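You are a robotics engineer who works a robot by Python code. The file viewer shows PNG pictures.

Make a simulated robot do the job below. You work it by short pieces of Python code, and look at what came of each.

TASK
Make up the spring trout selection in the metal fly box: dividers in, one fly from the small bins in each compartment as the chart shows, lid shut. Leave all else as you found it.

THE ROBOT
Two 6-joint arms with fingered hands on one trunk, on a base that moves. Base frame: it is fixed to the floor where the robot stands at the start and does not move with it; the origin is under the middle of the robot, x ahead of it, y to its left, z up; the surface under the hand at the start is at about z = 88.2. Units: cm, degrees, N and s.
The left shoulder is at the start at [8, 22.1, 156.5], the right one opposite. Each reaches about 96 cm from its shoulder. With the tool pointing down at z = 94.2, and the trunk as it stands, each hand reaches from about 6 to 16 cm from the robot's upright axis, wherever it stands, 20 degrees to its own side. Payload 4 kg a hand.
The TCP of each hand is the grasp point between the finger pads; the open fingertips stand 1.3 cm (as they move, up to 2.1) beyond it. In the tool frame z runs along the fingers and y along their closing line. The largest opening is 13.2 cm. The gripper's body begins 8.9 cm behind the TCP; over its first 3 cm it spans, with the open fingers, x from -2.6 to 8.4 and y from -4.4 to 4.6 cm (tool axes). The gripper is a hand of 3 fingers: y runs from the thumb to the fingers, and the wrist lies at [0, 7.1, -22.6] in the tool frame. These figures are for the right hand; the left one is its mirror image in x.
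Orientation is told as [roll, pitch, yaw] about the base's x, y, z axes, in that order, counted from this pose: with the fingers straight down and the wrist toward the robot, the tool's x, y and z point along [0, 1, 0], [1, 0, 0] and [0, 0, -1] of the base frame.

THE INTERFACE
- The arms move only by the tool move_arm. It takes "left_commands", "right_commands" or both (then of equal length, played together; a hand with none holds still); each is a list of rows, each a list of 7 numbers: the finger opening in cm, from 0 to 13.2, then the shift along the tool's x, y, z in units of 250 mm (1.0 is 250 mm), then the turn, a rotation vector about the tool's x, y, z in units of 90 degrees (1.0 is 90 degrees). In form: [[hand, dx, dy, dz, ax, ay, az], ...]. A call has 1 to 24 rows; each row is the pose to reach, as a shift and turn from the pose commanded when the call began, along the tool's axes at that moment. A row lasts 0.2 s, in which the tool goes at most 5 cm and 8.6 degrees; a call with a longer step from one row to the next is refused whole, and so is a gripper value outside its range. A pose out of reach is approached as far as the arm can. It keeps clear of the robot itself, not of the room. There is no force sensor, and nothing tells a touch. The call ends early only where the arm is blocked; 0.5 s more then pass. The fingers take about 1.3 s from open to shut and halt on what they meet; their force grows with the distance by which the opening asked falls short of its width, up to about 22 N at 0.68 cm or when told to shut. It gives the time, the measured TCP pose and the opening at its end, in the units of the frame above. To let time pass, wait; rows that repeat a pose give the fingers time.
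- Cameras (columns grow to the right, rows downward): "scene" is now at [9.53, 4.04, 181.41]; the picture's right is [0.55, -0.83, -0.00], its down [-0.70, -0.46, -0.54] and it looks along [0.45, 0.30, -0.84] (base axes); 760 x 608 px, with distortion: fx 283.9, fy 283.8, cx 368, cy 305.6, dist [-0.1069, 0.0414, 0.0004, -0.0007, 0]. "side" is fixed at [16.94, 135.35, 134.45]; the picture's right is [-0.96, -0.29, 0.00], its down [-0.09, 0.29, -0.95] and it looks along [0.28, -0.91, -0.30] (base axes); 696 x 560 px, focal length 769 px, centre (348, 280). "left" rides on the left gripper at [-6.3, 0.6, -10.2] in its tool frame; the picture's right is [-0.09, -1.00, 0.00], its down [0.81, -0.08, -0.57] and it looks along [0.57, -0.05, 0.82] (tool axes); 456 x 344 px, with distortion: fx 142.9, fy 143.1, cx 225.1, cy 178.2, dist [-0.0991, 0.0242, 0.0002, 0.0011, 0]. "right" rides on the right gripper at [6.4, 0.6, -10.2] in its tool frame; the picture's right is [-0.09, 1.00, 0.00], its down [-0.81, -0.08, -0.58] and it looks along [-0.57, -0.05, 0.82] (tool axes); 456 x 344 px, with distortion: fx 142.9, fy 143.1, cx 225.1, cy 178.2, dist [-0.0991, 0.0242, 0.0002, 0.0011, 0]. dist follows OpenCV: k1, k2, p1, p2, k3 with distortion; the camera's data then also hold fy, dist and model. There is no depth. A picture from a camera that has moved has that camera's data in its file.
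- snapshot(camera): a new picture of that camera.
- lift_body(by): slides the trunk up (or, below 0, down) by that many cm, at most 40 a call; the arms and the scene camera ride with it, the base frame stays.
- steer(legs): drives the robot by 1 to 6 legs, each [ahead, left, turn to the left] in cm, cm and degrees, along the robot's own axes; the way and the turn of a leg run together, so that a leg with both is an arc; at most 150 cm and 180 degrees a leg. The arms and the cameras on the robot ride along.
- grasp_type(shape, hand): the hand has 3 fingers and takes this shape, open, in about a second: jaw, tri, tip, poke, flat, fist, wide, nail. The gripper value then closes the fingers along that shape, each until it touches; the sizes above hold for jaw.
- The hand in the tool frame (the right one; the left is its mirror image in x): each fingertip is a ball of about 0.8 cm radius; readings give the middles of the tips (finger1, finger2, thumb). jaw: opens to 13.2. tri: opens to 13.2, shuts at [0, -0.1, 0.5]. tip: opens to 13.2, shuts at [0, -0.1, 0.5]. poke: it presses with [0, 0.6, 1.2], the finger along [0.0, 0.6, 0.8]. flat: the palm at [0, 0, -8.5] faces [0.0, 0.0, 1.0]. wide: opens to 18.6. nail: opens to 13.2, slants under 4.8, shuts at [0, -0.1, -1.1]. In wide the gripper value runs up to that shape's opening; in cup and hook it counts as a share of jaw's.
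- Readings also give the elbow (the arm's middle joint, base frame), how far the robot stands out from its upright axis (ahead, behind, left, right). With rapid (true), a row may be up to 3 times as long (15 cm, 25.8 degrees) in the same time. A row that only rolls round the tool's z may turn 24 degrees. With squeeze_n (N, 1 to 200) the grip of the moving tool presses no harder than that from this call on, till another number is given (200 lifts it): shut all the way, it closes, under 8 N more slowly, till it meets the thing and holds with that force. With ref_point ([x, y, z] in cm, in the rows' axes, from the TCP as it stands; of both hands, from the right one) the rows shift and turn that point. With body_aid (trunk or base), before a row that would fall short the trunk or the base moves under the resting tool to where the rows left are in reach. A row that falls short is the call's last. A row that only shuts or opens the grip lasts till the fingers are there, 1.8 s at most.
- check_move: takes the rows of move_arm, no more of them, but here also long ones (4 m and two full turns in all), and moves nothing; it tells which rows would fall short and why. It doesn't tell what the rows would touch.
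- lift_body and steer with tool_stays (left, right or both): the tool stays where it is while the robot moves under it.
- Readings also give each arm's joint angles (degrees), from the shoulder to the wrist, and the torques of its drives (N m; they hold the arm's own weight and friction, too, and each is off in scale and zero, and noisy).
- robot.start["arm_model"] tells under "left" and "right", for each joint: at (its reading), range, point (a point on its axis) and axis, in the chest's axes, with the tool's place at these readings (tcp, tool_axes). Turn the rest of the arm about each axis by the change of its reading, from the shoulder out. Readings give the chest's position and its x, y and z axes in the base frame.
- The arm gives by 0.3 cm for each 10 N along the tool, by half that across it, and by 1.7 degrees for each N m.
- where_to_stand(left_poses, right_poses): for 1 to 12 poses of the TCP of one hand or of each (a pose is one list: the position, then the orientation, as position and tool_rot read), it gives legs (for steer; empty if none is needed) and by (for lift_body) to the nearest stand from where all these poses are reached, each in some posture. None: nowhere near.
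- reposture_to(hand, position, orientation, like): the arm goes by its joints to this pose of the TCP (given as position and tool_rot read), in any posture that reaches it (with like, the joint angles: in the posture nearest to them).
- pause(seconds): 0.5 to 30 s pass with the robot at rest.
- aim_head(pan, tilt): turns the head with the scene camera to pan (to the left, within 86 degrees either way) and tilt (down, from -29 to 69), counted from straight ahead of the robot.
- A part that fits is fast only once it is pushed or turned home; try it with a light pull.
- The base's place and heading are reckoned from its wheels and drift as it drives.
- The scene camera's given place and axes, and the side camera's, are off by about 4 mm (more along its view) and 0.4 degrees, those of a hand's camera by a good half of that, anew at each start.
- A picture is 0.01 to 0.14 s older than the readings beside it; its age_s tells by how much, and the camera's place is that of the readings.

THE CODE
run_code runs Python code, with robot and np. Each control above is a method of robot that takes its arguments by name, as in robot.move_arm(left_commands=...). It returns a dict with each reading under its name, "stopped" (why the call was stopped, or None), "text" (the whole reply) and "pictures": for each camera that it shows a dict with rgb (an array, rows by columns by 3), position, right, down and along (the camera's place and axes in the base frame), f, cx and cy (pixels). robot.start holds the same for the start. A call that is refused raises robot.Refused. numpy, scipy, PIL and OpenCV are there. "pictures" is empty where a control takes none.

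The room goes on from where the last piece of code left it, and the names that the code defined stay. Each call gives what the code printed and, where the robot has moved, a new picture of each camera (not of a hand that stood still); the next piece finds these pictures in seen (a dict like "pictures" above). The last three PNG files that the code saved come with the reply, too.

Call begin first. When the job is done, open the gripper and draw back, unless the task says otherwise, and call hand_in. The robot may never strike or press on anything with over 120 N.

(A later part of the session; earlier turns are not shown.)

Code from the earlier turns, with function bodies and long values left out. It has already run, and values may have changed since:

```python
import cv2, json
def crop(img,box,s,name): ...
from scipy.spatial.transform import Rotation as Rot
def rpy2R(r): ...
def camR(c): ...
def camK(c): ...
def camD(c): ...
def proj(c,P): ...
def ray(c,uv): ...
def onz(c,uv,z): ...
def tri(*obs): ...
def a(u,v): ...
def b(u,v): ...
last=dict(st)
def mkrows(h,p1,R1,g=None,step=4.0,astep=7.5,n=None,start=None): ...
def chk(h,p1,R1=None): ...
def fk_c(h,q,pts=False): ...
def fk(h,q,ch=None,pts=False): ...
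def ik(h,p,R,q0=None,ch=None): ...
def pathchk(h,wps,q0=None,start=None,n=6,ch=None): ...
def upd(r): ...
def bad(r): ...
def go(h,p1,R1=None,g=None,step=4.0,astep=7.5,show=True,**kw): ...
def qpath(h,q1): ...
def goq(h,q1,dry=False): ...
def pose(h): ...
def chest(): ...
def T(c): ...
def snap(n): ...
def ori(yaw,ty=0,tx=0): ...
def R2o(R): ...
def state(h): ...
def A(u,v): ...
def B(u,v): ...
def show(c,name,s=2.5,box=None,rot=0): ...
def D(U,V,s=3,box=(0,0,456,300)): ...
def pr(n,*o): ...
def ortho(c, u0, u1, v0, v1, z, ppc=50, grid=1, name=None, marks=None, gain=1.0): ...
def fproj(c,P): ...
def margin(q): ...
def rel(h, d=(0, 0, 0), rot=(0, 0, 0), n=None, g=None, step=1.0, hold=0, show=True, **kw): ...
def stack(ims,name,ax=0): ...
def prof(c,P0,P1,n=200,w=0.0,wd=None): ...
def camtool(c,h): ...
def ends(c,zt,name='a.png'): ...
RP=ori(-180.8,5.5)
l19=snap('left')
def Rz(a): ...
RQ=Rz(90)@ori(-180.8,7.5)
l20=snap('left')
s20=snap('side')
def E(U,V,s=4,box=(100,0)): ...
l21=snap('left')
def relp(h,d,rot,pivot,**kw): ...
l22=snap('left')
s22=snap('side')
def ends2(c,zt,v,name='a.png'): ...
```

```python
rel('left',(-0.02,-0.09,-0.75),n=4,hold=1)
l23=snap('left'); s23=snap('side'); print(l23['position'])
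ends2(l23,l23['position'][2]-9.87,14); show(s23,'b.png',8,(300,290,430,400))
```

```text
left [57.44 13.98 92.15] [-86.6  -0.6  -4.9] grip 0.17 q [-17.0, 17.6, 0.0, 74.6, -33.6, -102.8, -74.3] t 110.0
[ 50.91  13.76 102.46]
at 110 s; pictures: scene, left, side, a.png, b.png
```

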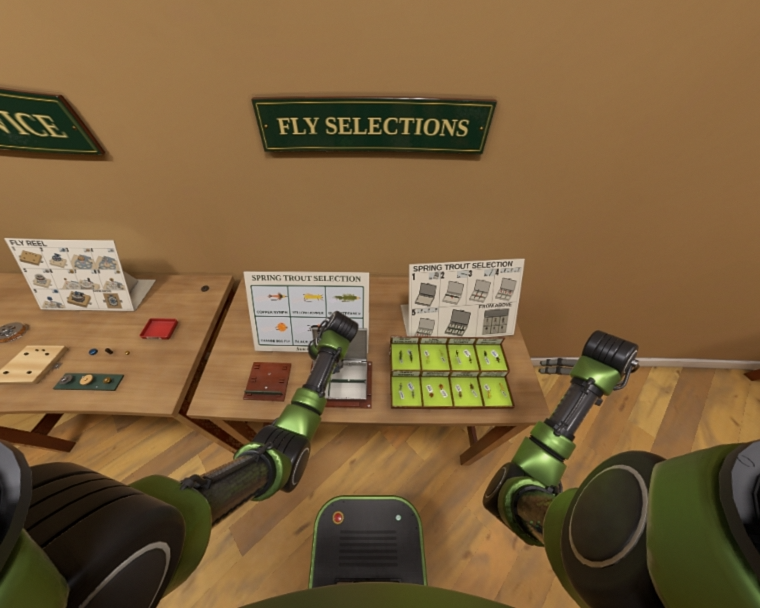

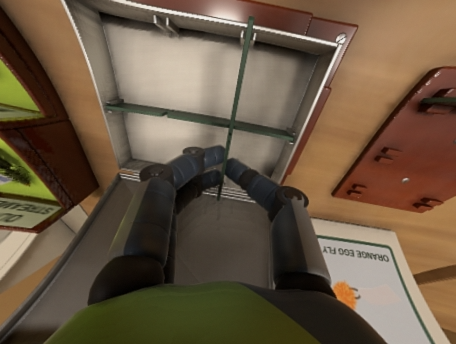

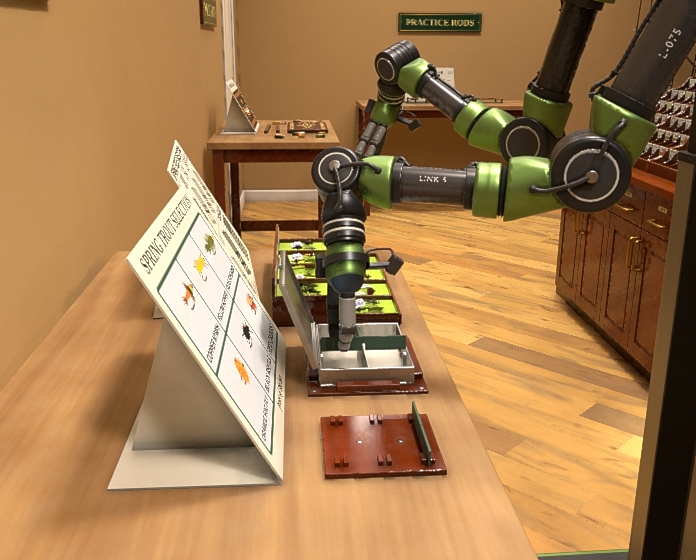

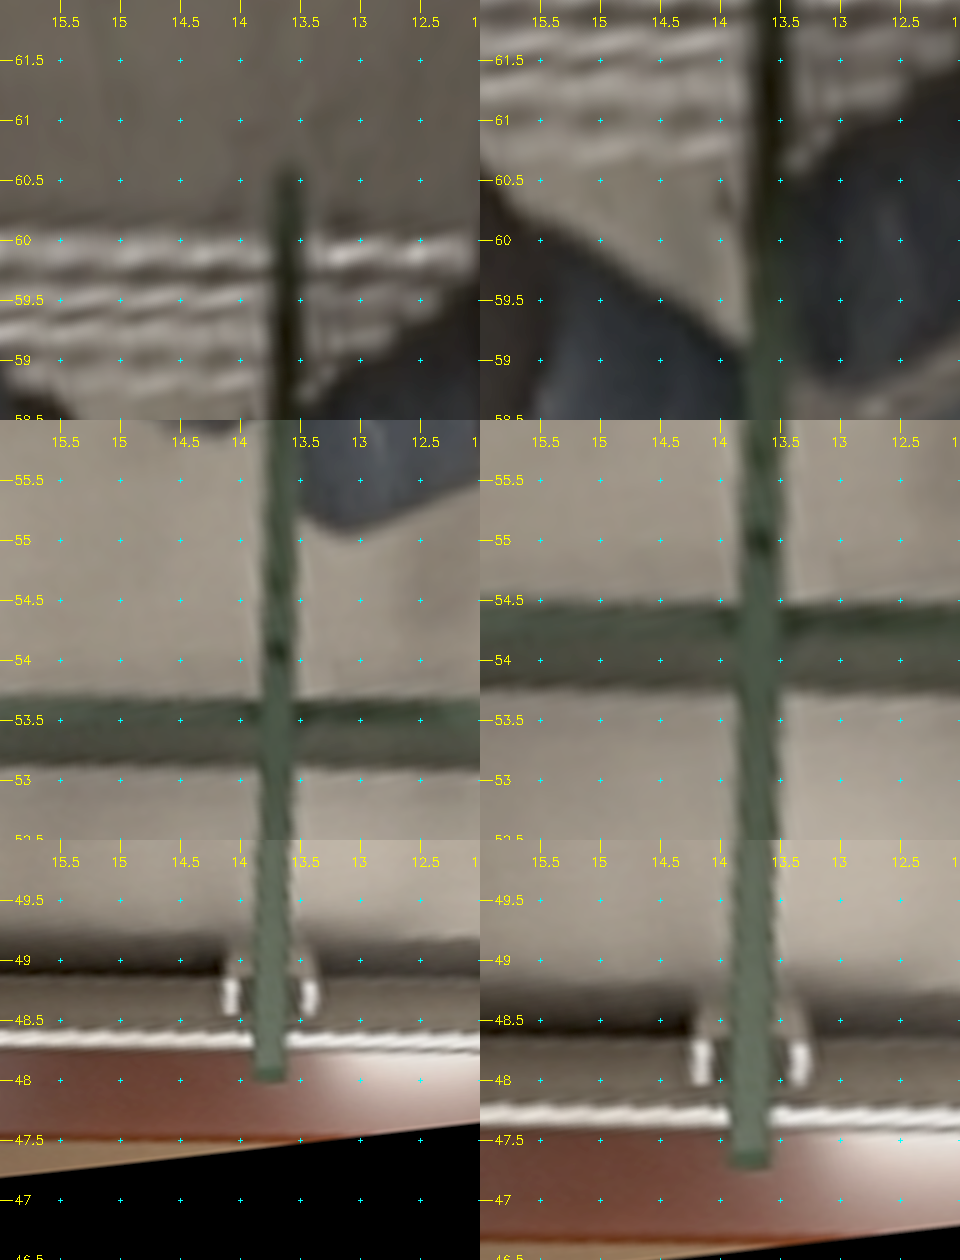

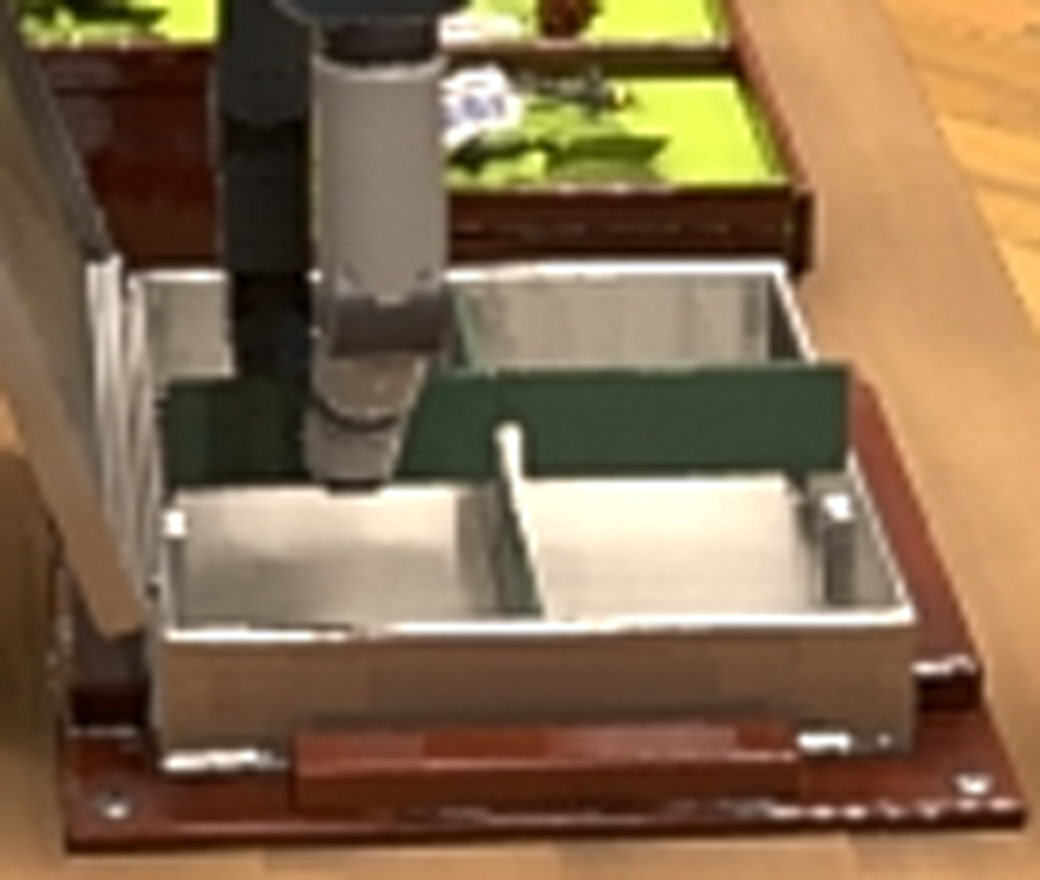

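```python
rel('left',(-0.06,0.02,-0.1),n=1,hold=1)
rel('left',(0,0,-1.0),n=6,hold=1); print(last['left_joint torques'])
l24=snap('left'); s24=snap('side'); print(l24['position'])
show(l24,'a.png',4,(100,0,360,260)); show(s24,'b.png',8,(300,290,430,400))
```

```text
left [57.3  13.99 92.15] [-86.6  -0.6  -4.9] grip 0.17 q [-17.0, 17.4, 0.0, 74.7, -33.6, -102.8, -74.3] t 110.5
left [57.39 14.   91.15] [-86.6  -0.6  -4.9] grip 0.17 q [-17.1, 17.7, 0.0, 72.6, -33.4, -101.3, -73.2] t 112.2
[-0.96, 15.6, 0.2, 6.02, -0.29, -0.1, 0.1]
[ 50.8   13.75 101.33]
at 112 s; pictures: scene, left, side, a.png, b.png
```

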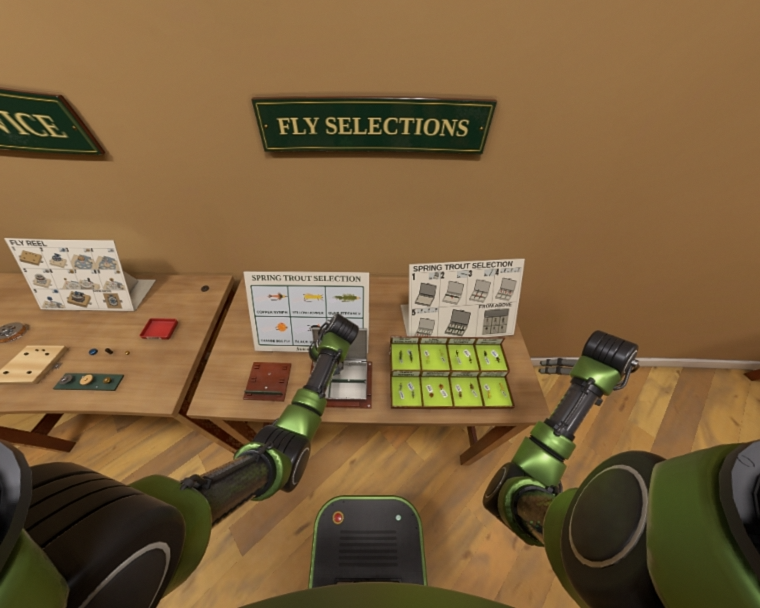

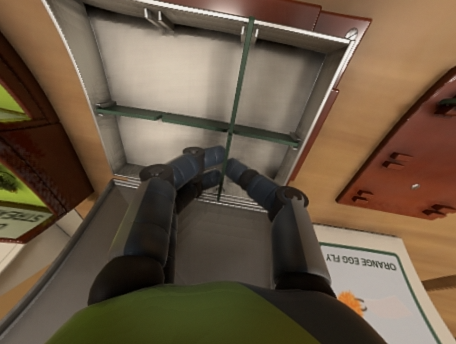

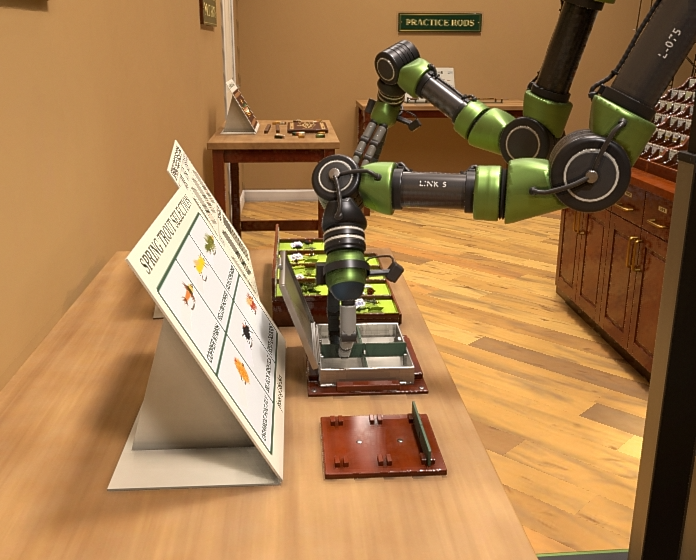

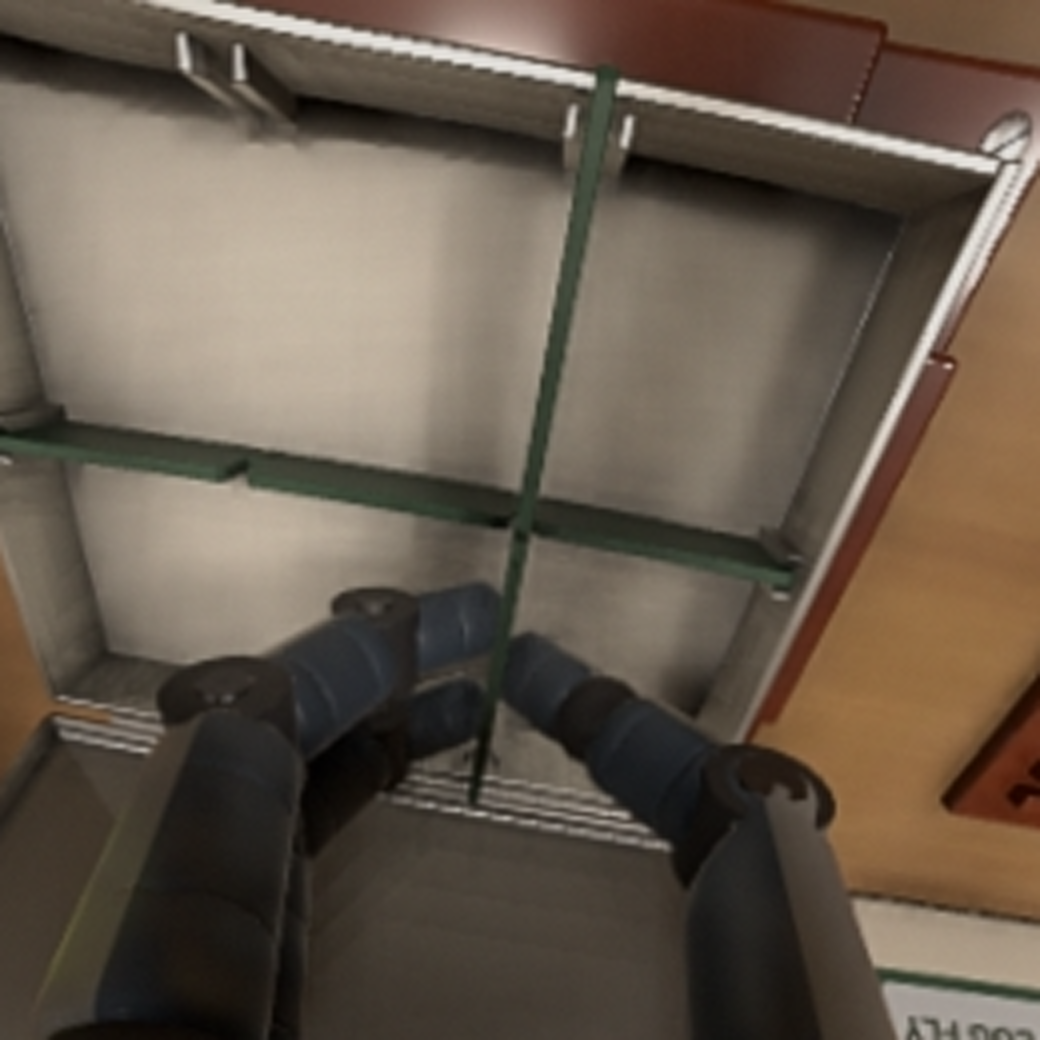

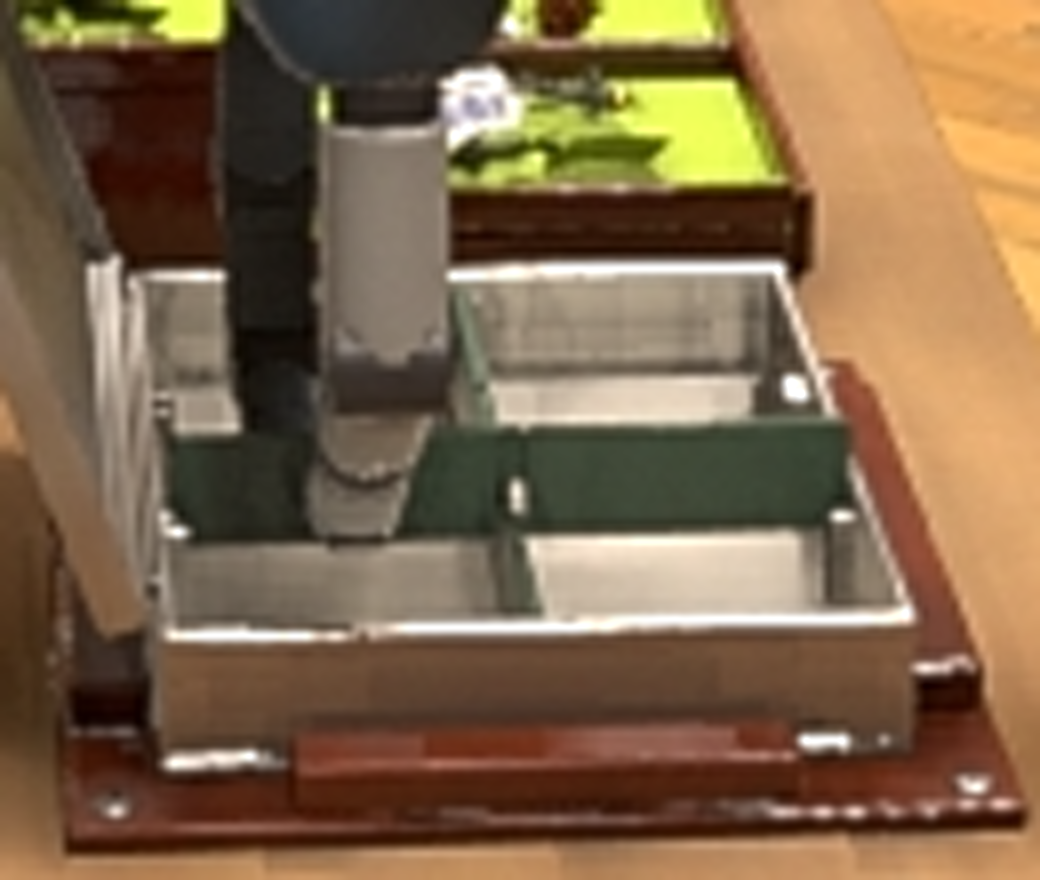

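```python
for d in [0.7,0.5,0.3,0.3]:
    rel('left',(0,0,-d),n=4,hold=1); print(last['left_joint torques'])
    if last['left_joint torques'][1]<11.5: break
l25=snap('left'); s25=snap('side'); print(l25['position'])
show(l25,'a.png',4,(100,0,360,260)); show(s25,'b.png',8,(300,290,430,400))
```

```text
left [57.44 14.01 90.39] [-86.6  -0.6  -4.9] grip 0.18 q [-17.0, 17.8, 0.0, 71.1, -33.3, -100.1, -72.5] t 113.6
[-0.71, 15.56, 0.15, 6.3, -0.33, -0.1, 0.09]
left [57.36 13.87 89.94] [-86.6  -0.6  -4.9] grip 0.18 q [-17.1, 18.0, 0.0, 70.2, -33.2, -99.6, -72.0] t 114.9
[-0.91, 15.41, 0.02, 5.96, -0.16, -0.03, 0.1]
left [57.33 13.95 89.71] [-86.6  -0.6  -4.9] grip 0.18 q [-17.0, 18.0, 0.0, 69.6, -33.1, -99.1, -71.7] t 116.1
[-0.74, 15.35, 0.25, 6.28, -0.26, -0.07, 0.12]
left [57.43 13.97 89.58] [-86.7  -0.7  -5.1] grip 0.18 q [-17.0, 18.2, 0.0, 69.2, -33.1, -98.8, -71.6] t 117.2
[-0.55, 13.64, 0.55, 4.31, -0.06, 0.09, 0.13]
[50.8  13.77 99.75]
at 117 s; pictures: scene, left, side, a.png, b.png
```

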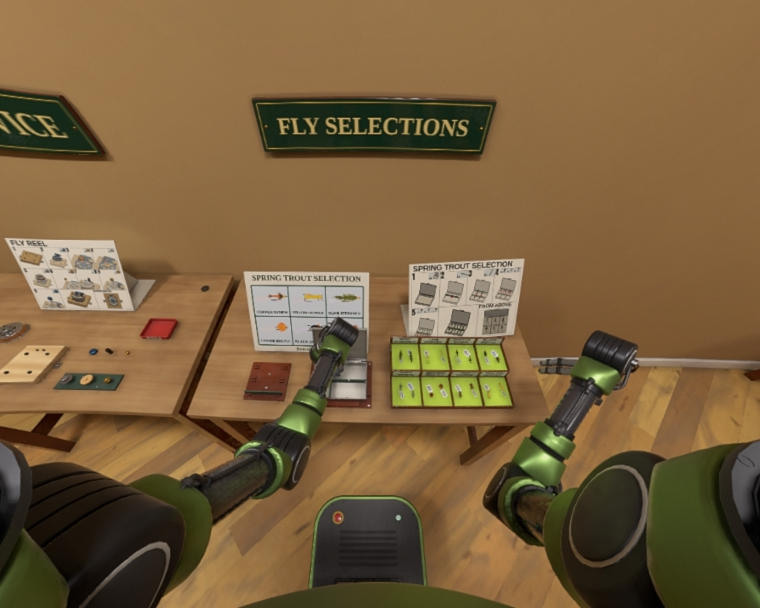

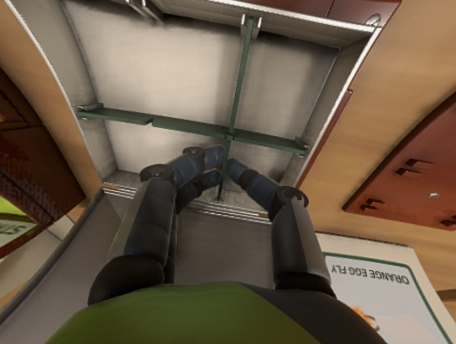

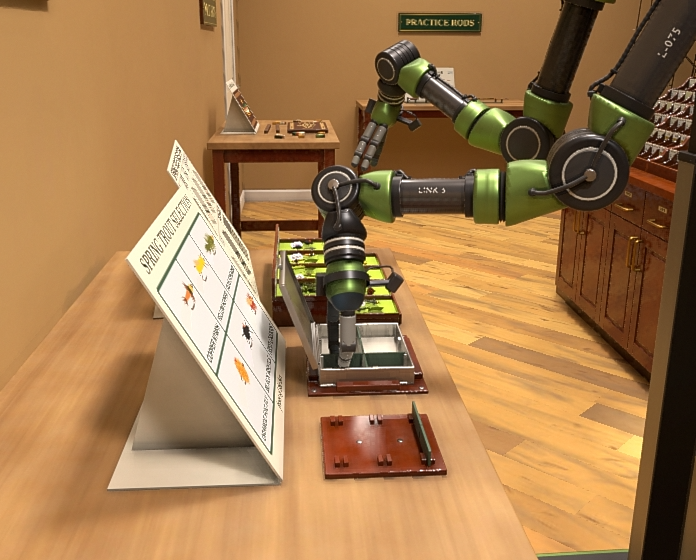

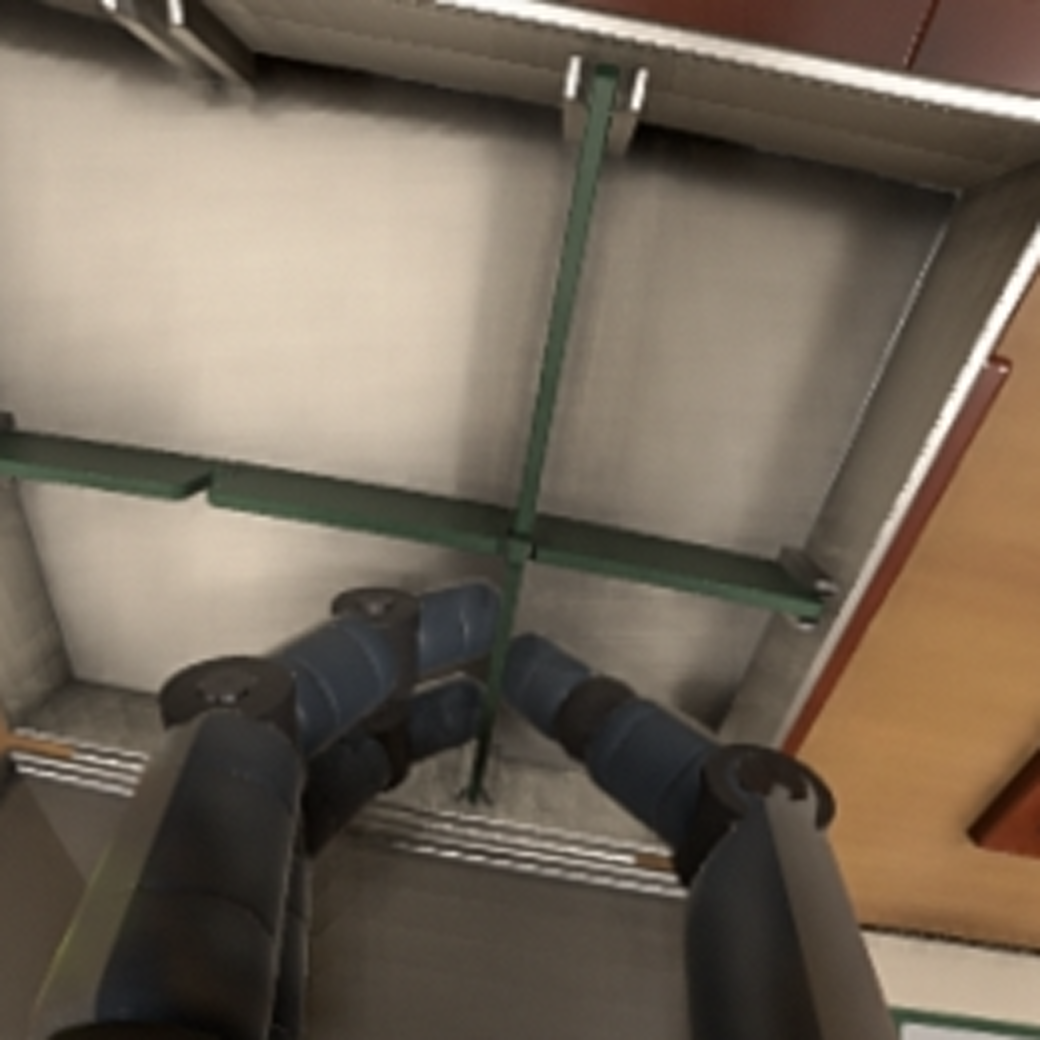

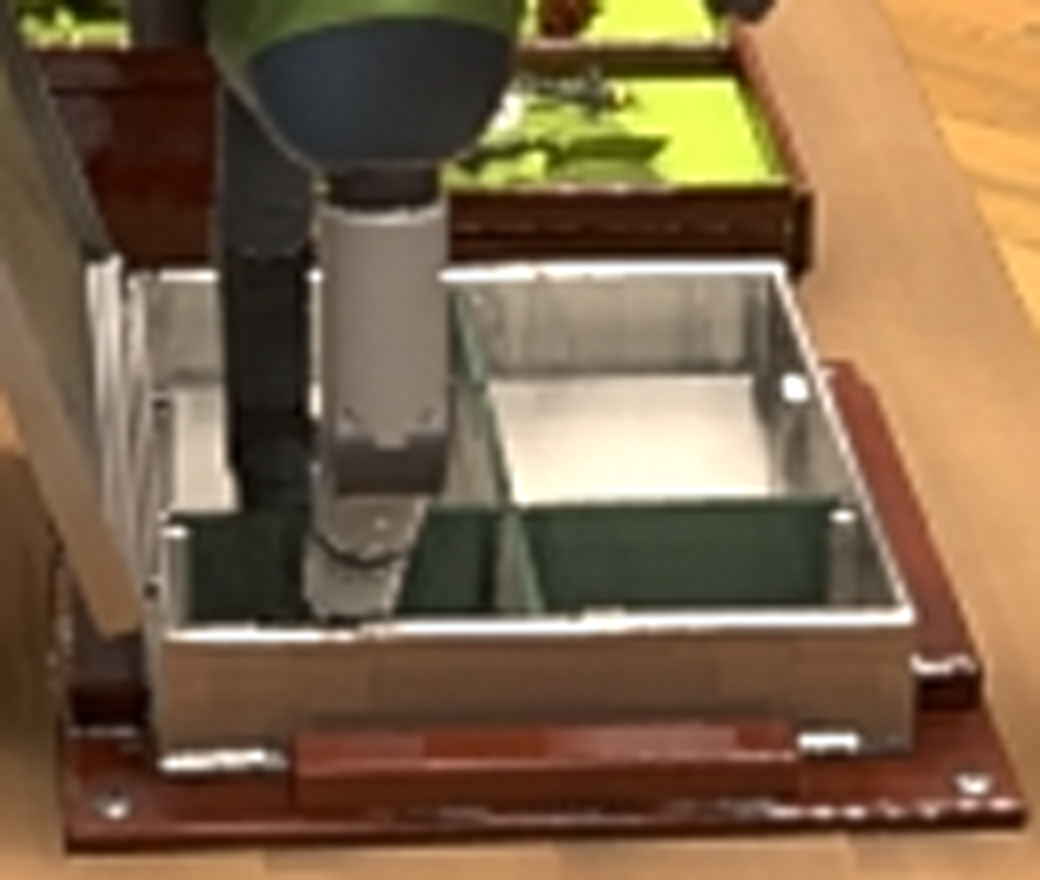

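```python
rel('left',(0,0,-0.15),n=1,hold=1); print(last['left_joint torques'])
rel('left',(0,0,0.3),n=2)
rel('left',g=1.4,n=1,hold=2)
rel('left',(0,0,6.5),step=1.2)
l26=snap('left'); _=ortho(l26,45,65,-1,23,89.8,50,1,'a.png')
go('left',[52,10,96.5],ori(-120,0,-3),g=1.8)
r=upd(robot.steer(legs=[[0,25,0]])); state('left'); print(last['robot x, y, heading'])
go('left',[49.8,32.8,95],RP)
go('left',[49.8,32.8,92],RP,step=1.5)
l27=snap('left'); s27=snap('side')
_=ortho(l27,45,56,25,47,89.75,55,1,'b.png',marks=[pose('left')[0]])
show(s27,'c.png',6,(320,350,470,500))
```

```text
left [57.44 13.97 89.56] [-86.7  -0.7  -5.1] grip 0.17 q [-17.0, 18.2, 0.0, 69.0, -33.1, -98.7, -71.5] t 117.7
[-0.5, 12.86, 0.47, 3.65, 0.05, 0.33, 0.19]
left [57.42 13.98 89.58] [-86.7  -0.7  -5.1] grip 0.17 q [-17.0, 18.1, 0.0, 69.3, -33.1, -98.8, -71.6] t 118.3
left [57.41 13.93 89.52] [-86.7  -0.7  -5. ] grip 1.47 q [-17.1, 18.1, 0.0, 69.3, -33.2, -98.9, -71.6] t 120.2
left [57.32 13.98 95.99] [-86.7  -0.6  -5. ] grip 1.4 q [-17.0, 17.3, 0.0, 81.3, -34.6, -108.1, -78.1] t 122.0
left [52.16  9.95 96.54] [-119.8    0.2   -2.7] grip 1.8 q [-25.7, 6.8, 0.0, 95.7, -37.6, -96.3, -100.2] t 123.5
left [52.16 34.4  96.65] [-119.6    0.1   -2.7] grip 1.8 q [-25.6, 6.8, 0.0, 95.8, -37.6, -96.3, -100.2] t 126.2
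[-7.02, 24.36, 22.3]
left [49.96 32.96 94.92] [179.2   5.4  -0. ] grip 1.8 q [-23.1, -0.8, 0.0, 102.4, -13.0, -69.2, -157.0] t 128.5
left [49.65 32.64 91.93] [179.2   5.5  -0. ] grip 1.8 q [-23.5, -1.1, 0.0, 97.6, -13.6, -64.6, -155.4] t 129.4
at 129 s; pictures: scene, right, left, side, a.png, b.png, c.png
```

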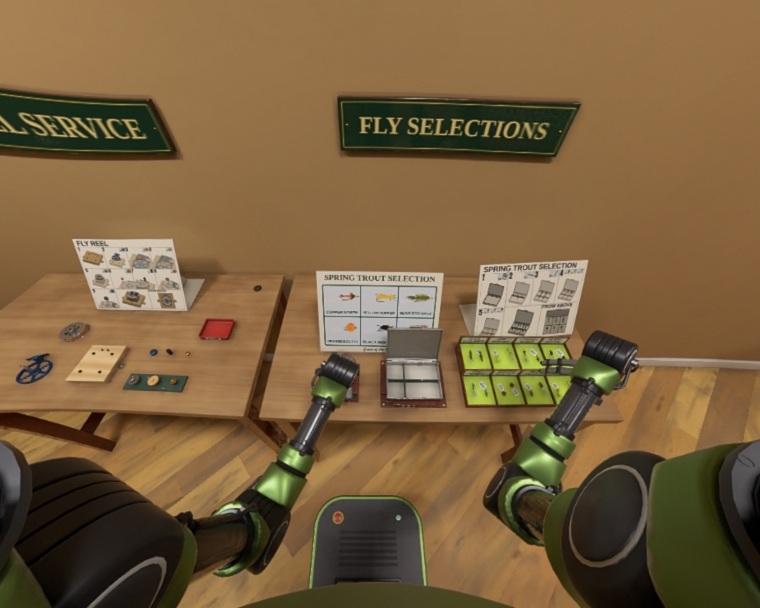

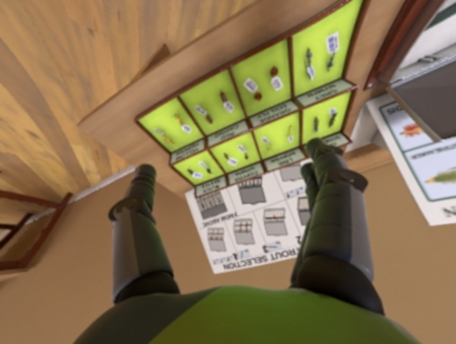

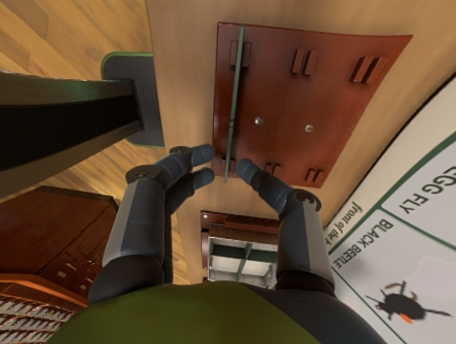

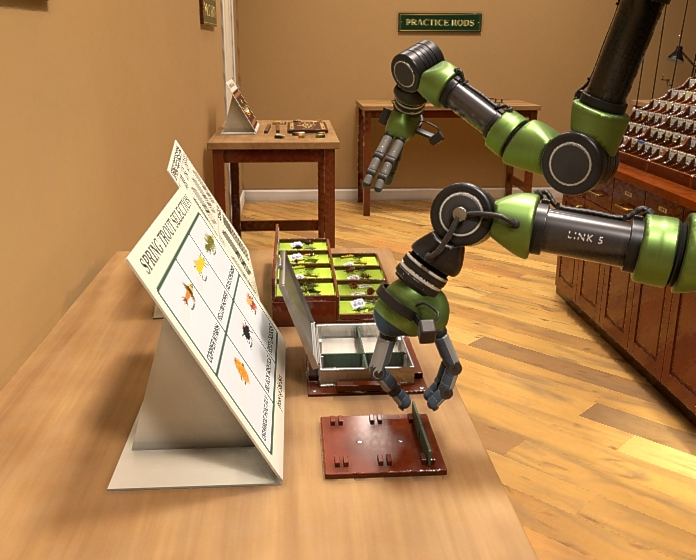

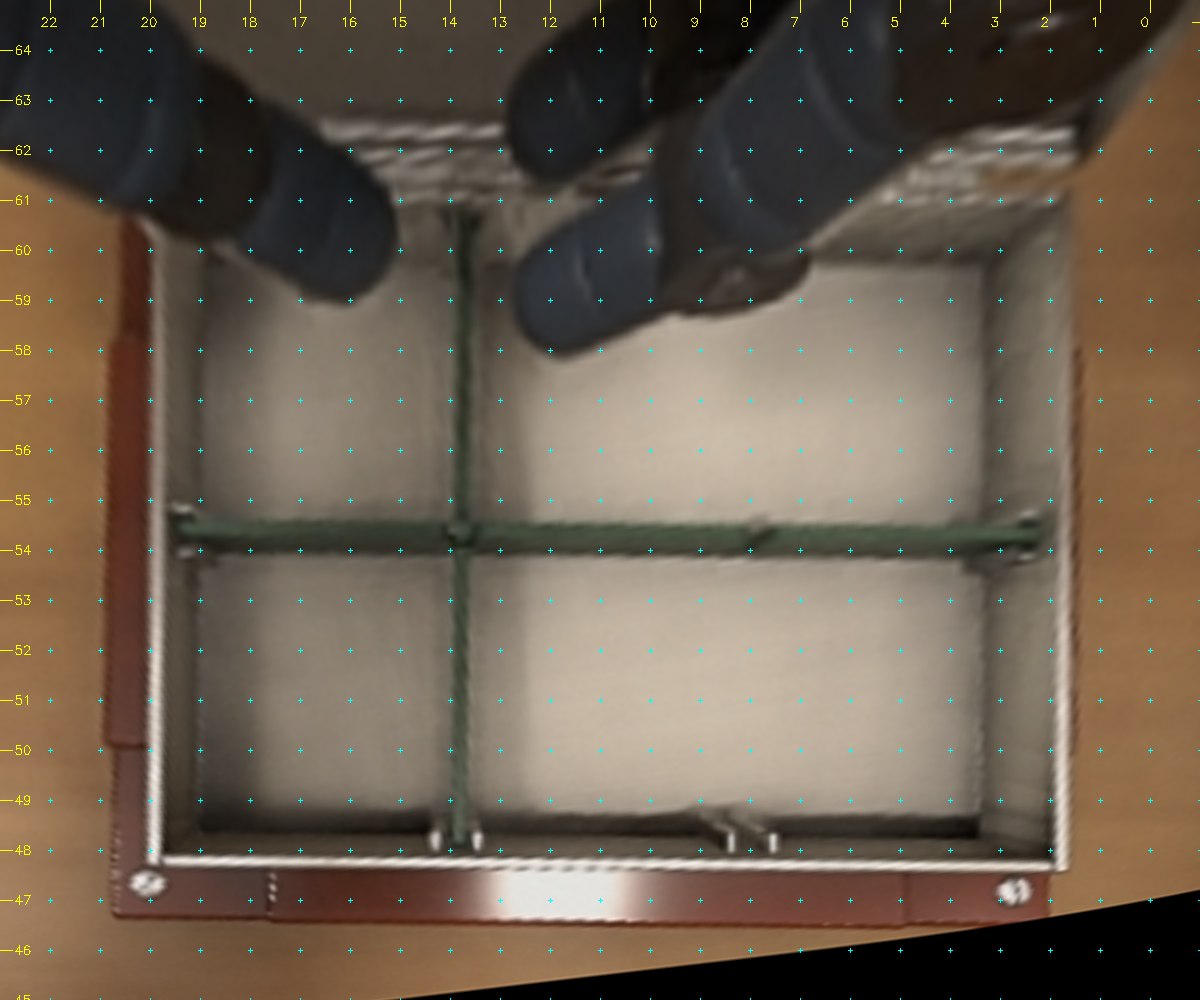

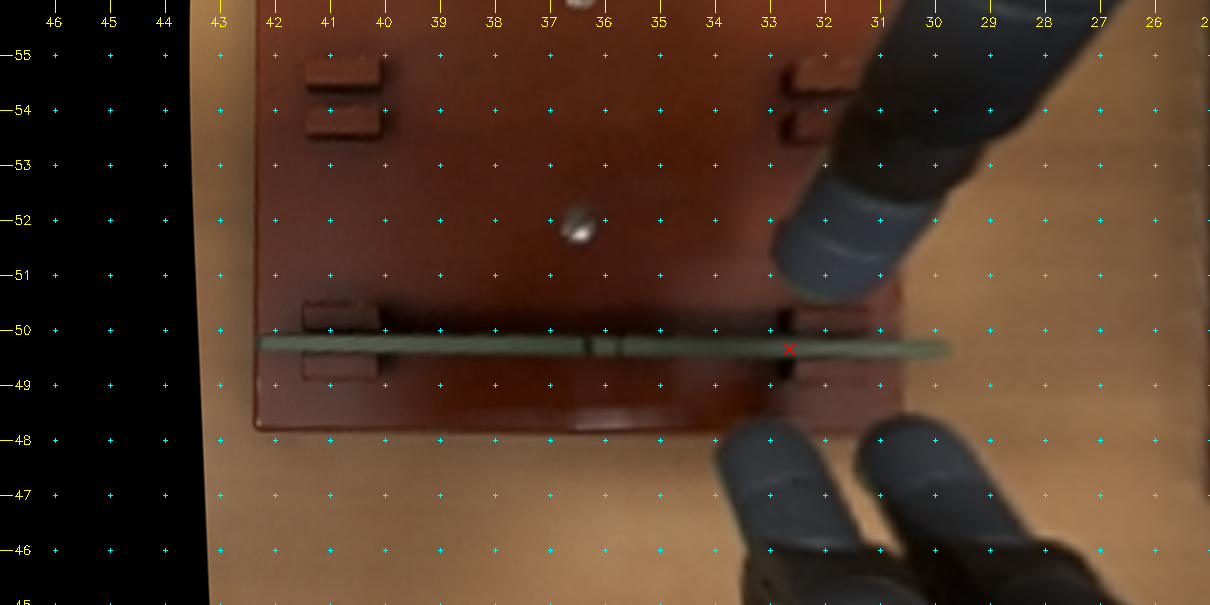

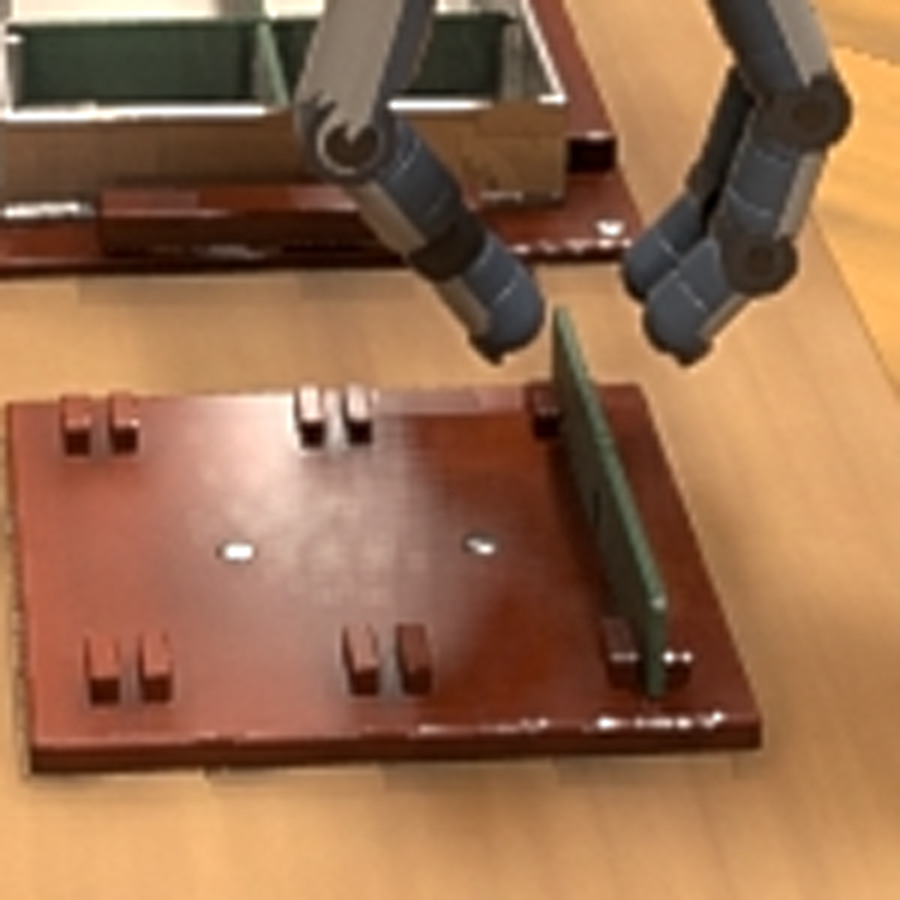

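```python
rel('left',(0.1,0.45,-0.4),n=2)
rel('left',(0,0,-1.85),step=0.7,hold=1)
rel('left',g=0.9,n=1,hold=1,squeeze_n=14)
rel('left',g=0,n=1,hold=3); print(last['left_fingertips'])
rel('left',(0,0,1.5),step=0.5)
rel('left',(0,0,3.5),step=1)
l28=snap('left'); s28=snap('side')
show(s28,'b.png',6,(320,350,470,500)); show(l28,'a.png',4,(100,0,360,260))
```

```text
left [49.81 33.07 91.61] [179.2   5.5  -0. ] grip 1.8 q [-22.7, -1.2, 0.0, 97.3, -13.3, -63.9, -156.0] t 130.4
left [49.74 33.14 89.76] [179.2   5.5  -0. ] grip 1.8 q [-22.8, -1.2, 0.0, 94.2, -13.7, -61.0, -155.2] t 131.4
left [49.74 33.14 89.75] [179.2   5.5  -0. ] grip 0.94 q [-22.8, -1.2, 0.0, 94.2, -13.6, -61.0, -155.2] t 132.6
left [49.69 33.15 89.73] [179.2   5.5  -0. ] grip 0.05 q [-22.8, -1.2, 0.0, 94.2, -13.6, -61.0, -155.2] t 133.9
[[-1.21, 0.73, 0.49], [1.13, 0.8, 0.57], [0.0, -0.75, 0.22]]
left [49.64 33.04 91.11] [179.2   5.5  -0. ] grip 0.09 q [-22.9, -1.3, 0.0, 96.7, -13.5, -63.3, -155.6] t 135.1
left [49.89 33.13 94.6 ] [179.2   5.5  -0. ] grip 0.09 q [-22.8, -1.0, 0.0, 102.2, -12.8, -68.9, -157.2] t 136.3
at 136 s; pictures: scene, left, side, b.png, a.png
```

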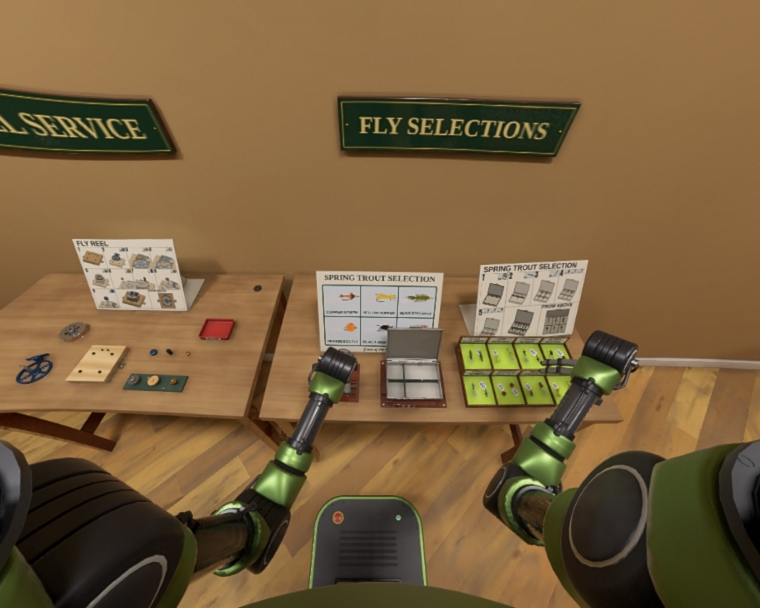

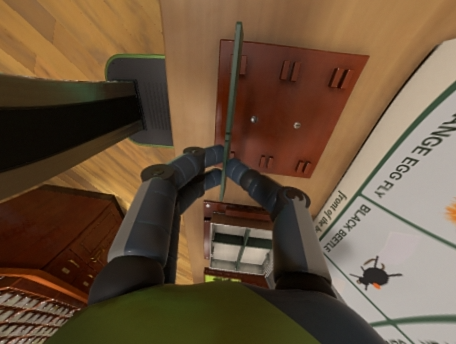

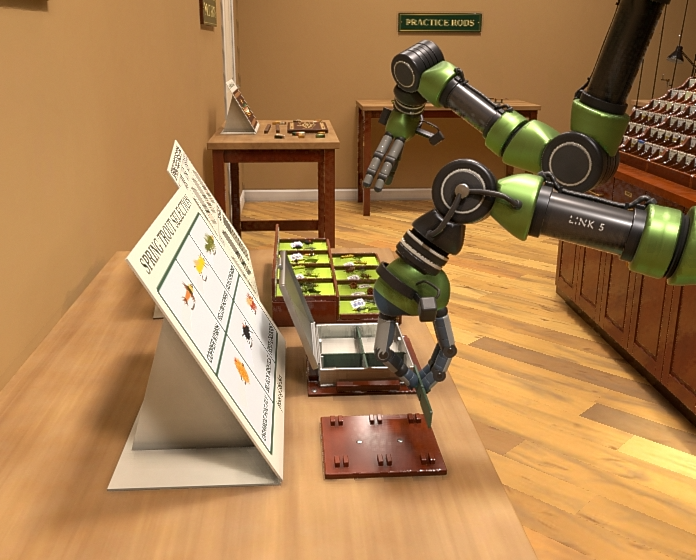

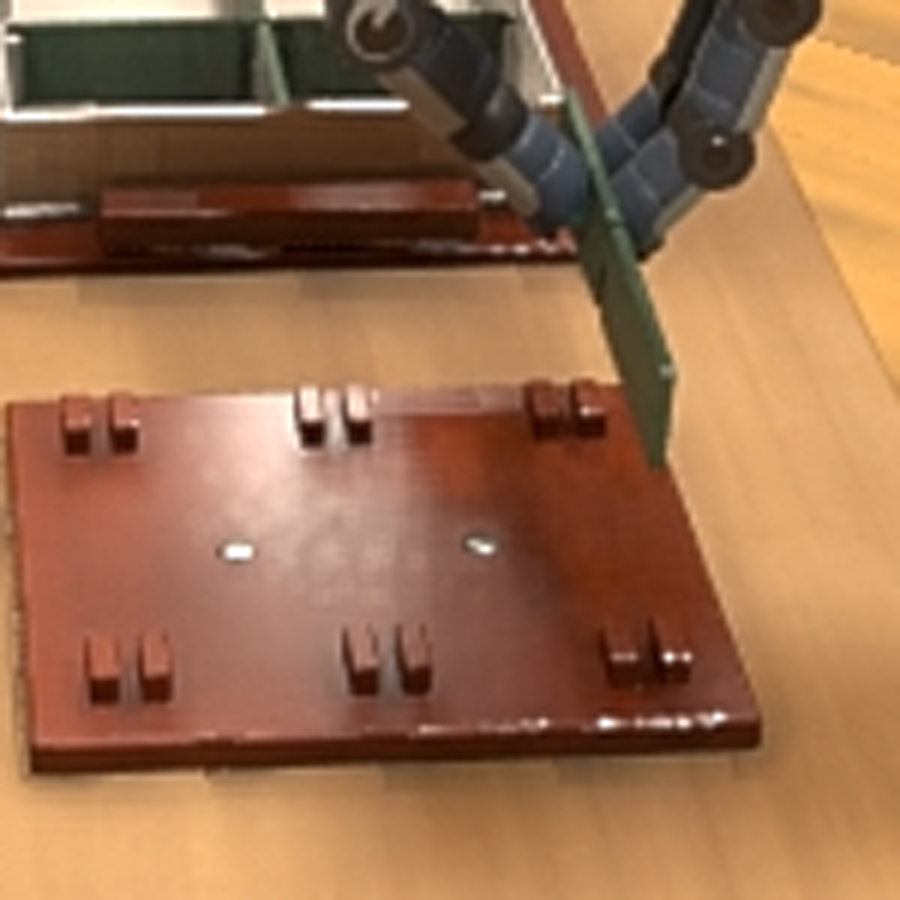

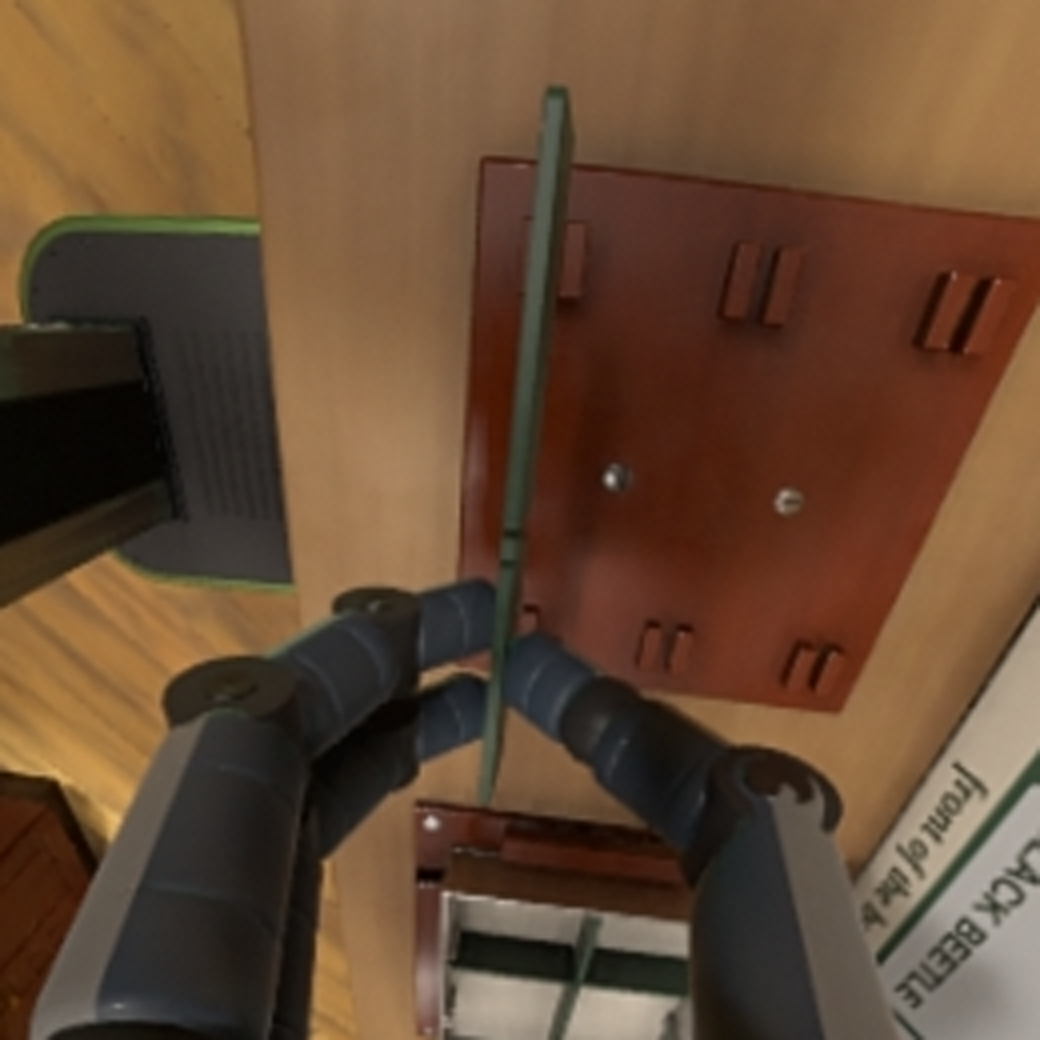

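```python
RQ=Rz(90)@ori(-180.5,6.5)
go('left',[52,34,96.5],Rz(45)@RP)
go('left',[56.8,36,96.5],RQ)
r=upd(robot.steer(legs=[[0,-28,0]])); state('left'); print(last['robot x, y, heading'])
go('left',[57.2,8.2,93.3],RQ,step=1.5)
l29=snap('left'); s29=snap('side'); print(l29['position'])
show(l29,'a.png',4,(100,0,360,260)); show(s29,'b.png',8,(300,290,430,400))
_=ortho(l29,45,65,-1,23,90.15,55,1,'c.png')
```

```text
left [51.83 34.   96.62] [-135.7    3.9   -3.8] grip 0.03 q [-24.3, 5.6, 0.0, 97.8, -31.7, -89.1, -115.5] t 138.1
left [56.71 35.79 96.6 ] [-90.5   0.4  -6.6] grip 0.03 q [-19.5, 17.3, 0.0, 82.4, -33.3, -108.4, -79.8] t 140.2
left [56.96  8.27 96.65] [-90.4  -0.1  -6.5] grip 0.03 q [-19.5, 17.1, 0.0, 82.7, -33.3, -108.2, -79.7] t 142.8
[3.4, -1.43, 22.4]
left [57.27  8.27 93.34] [-90.4  -0.1  -6.6] grip 0.03 q [-19.5, 17.5, 0.0, 76.7, -32.5, -103.5, -76.5] t 144.0
[ 50.83   8.86 103.51]
at 144 s; pictures: scene, right, left, side, a.png, b.png, c.png
```

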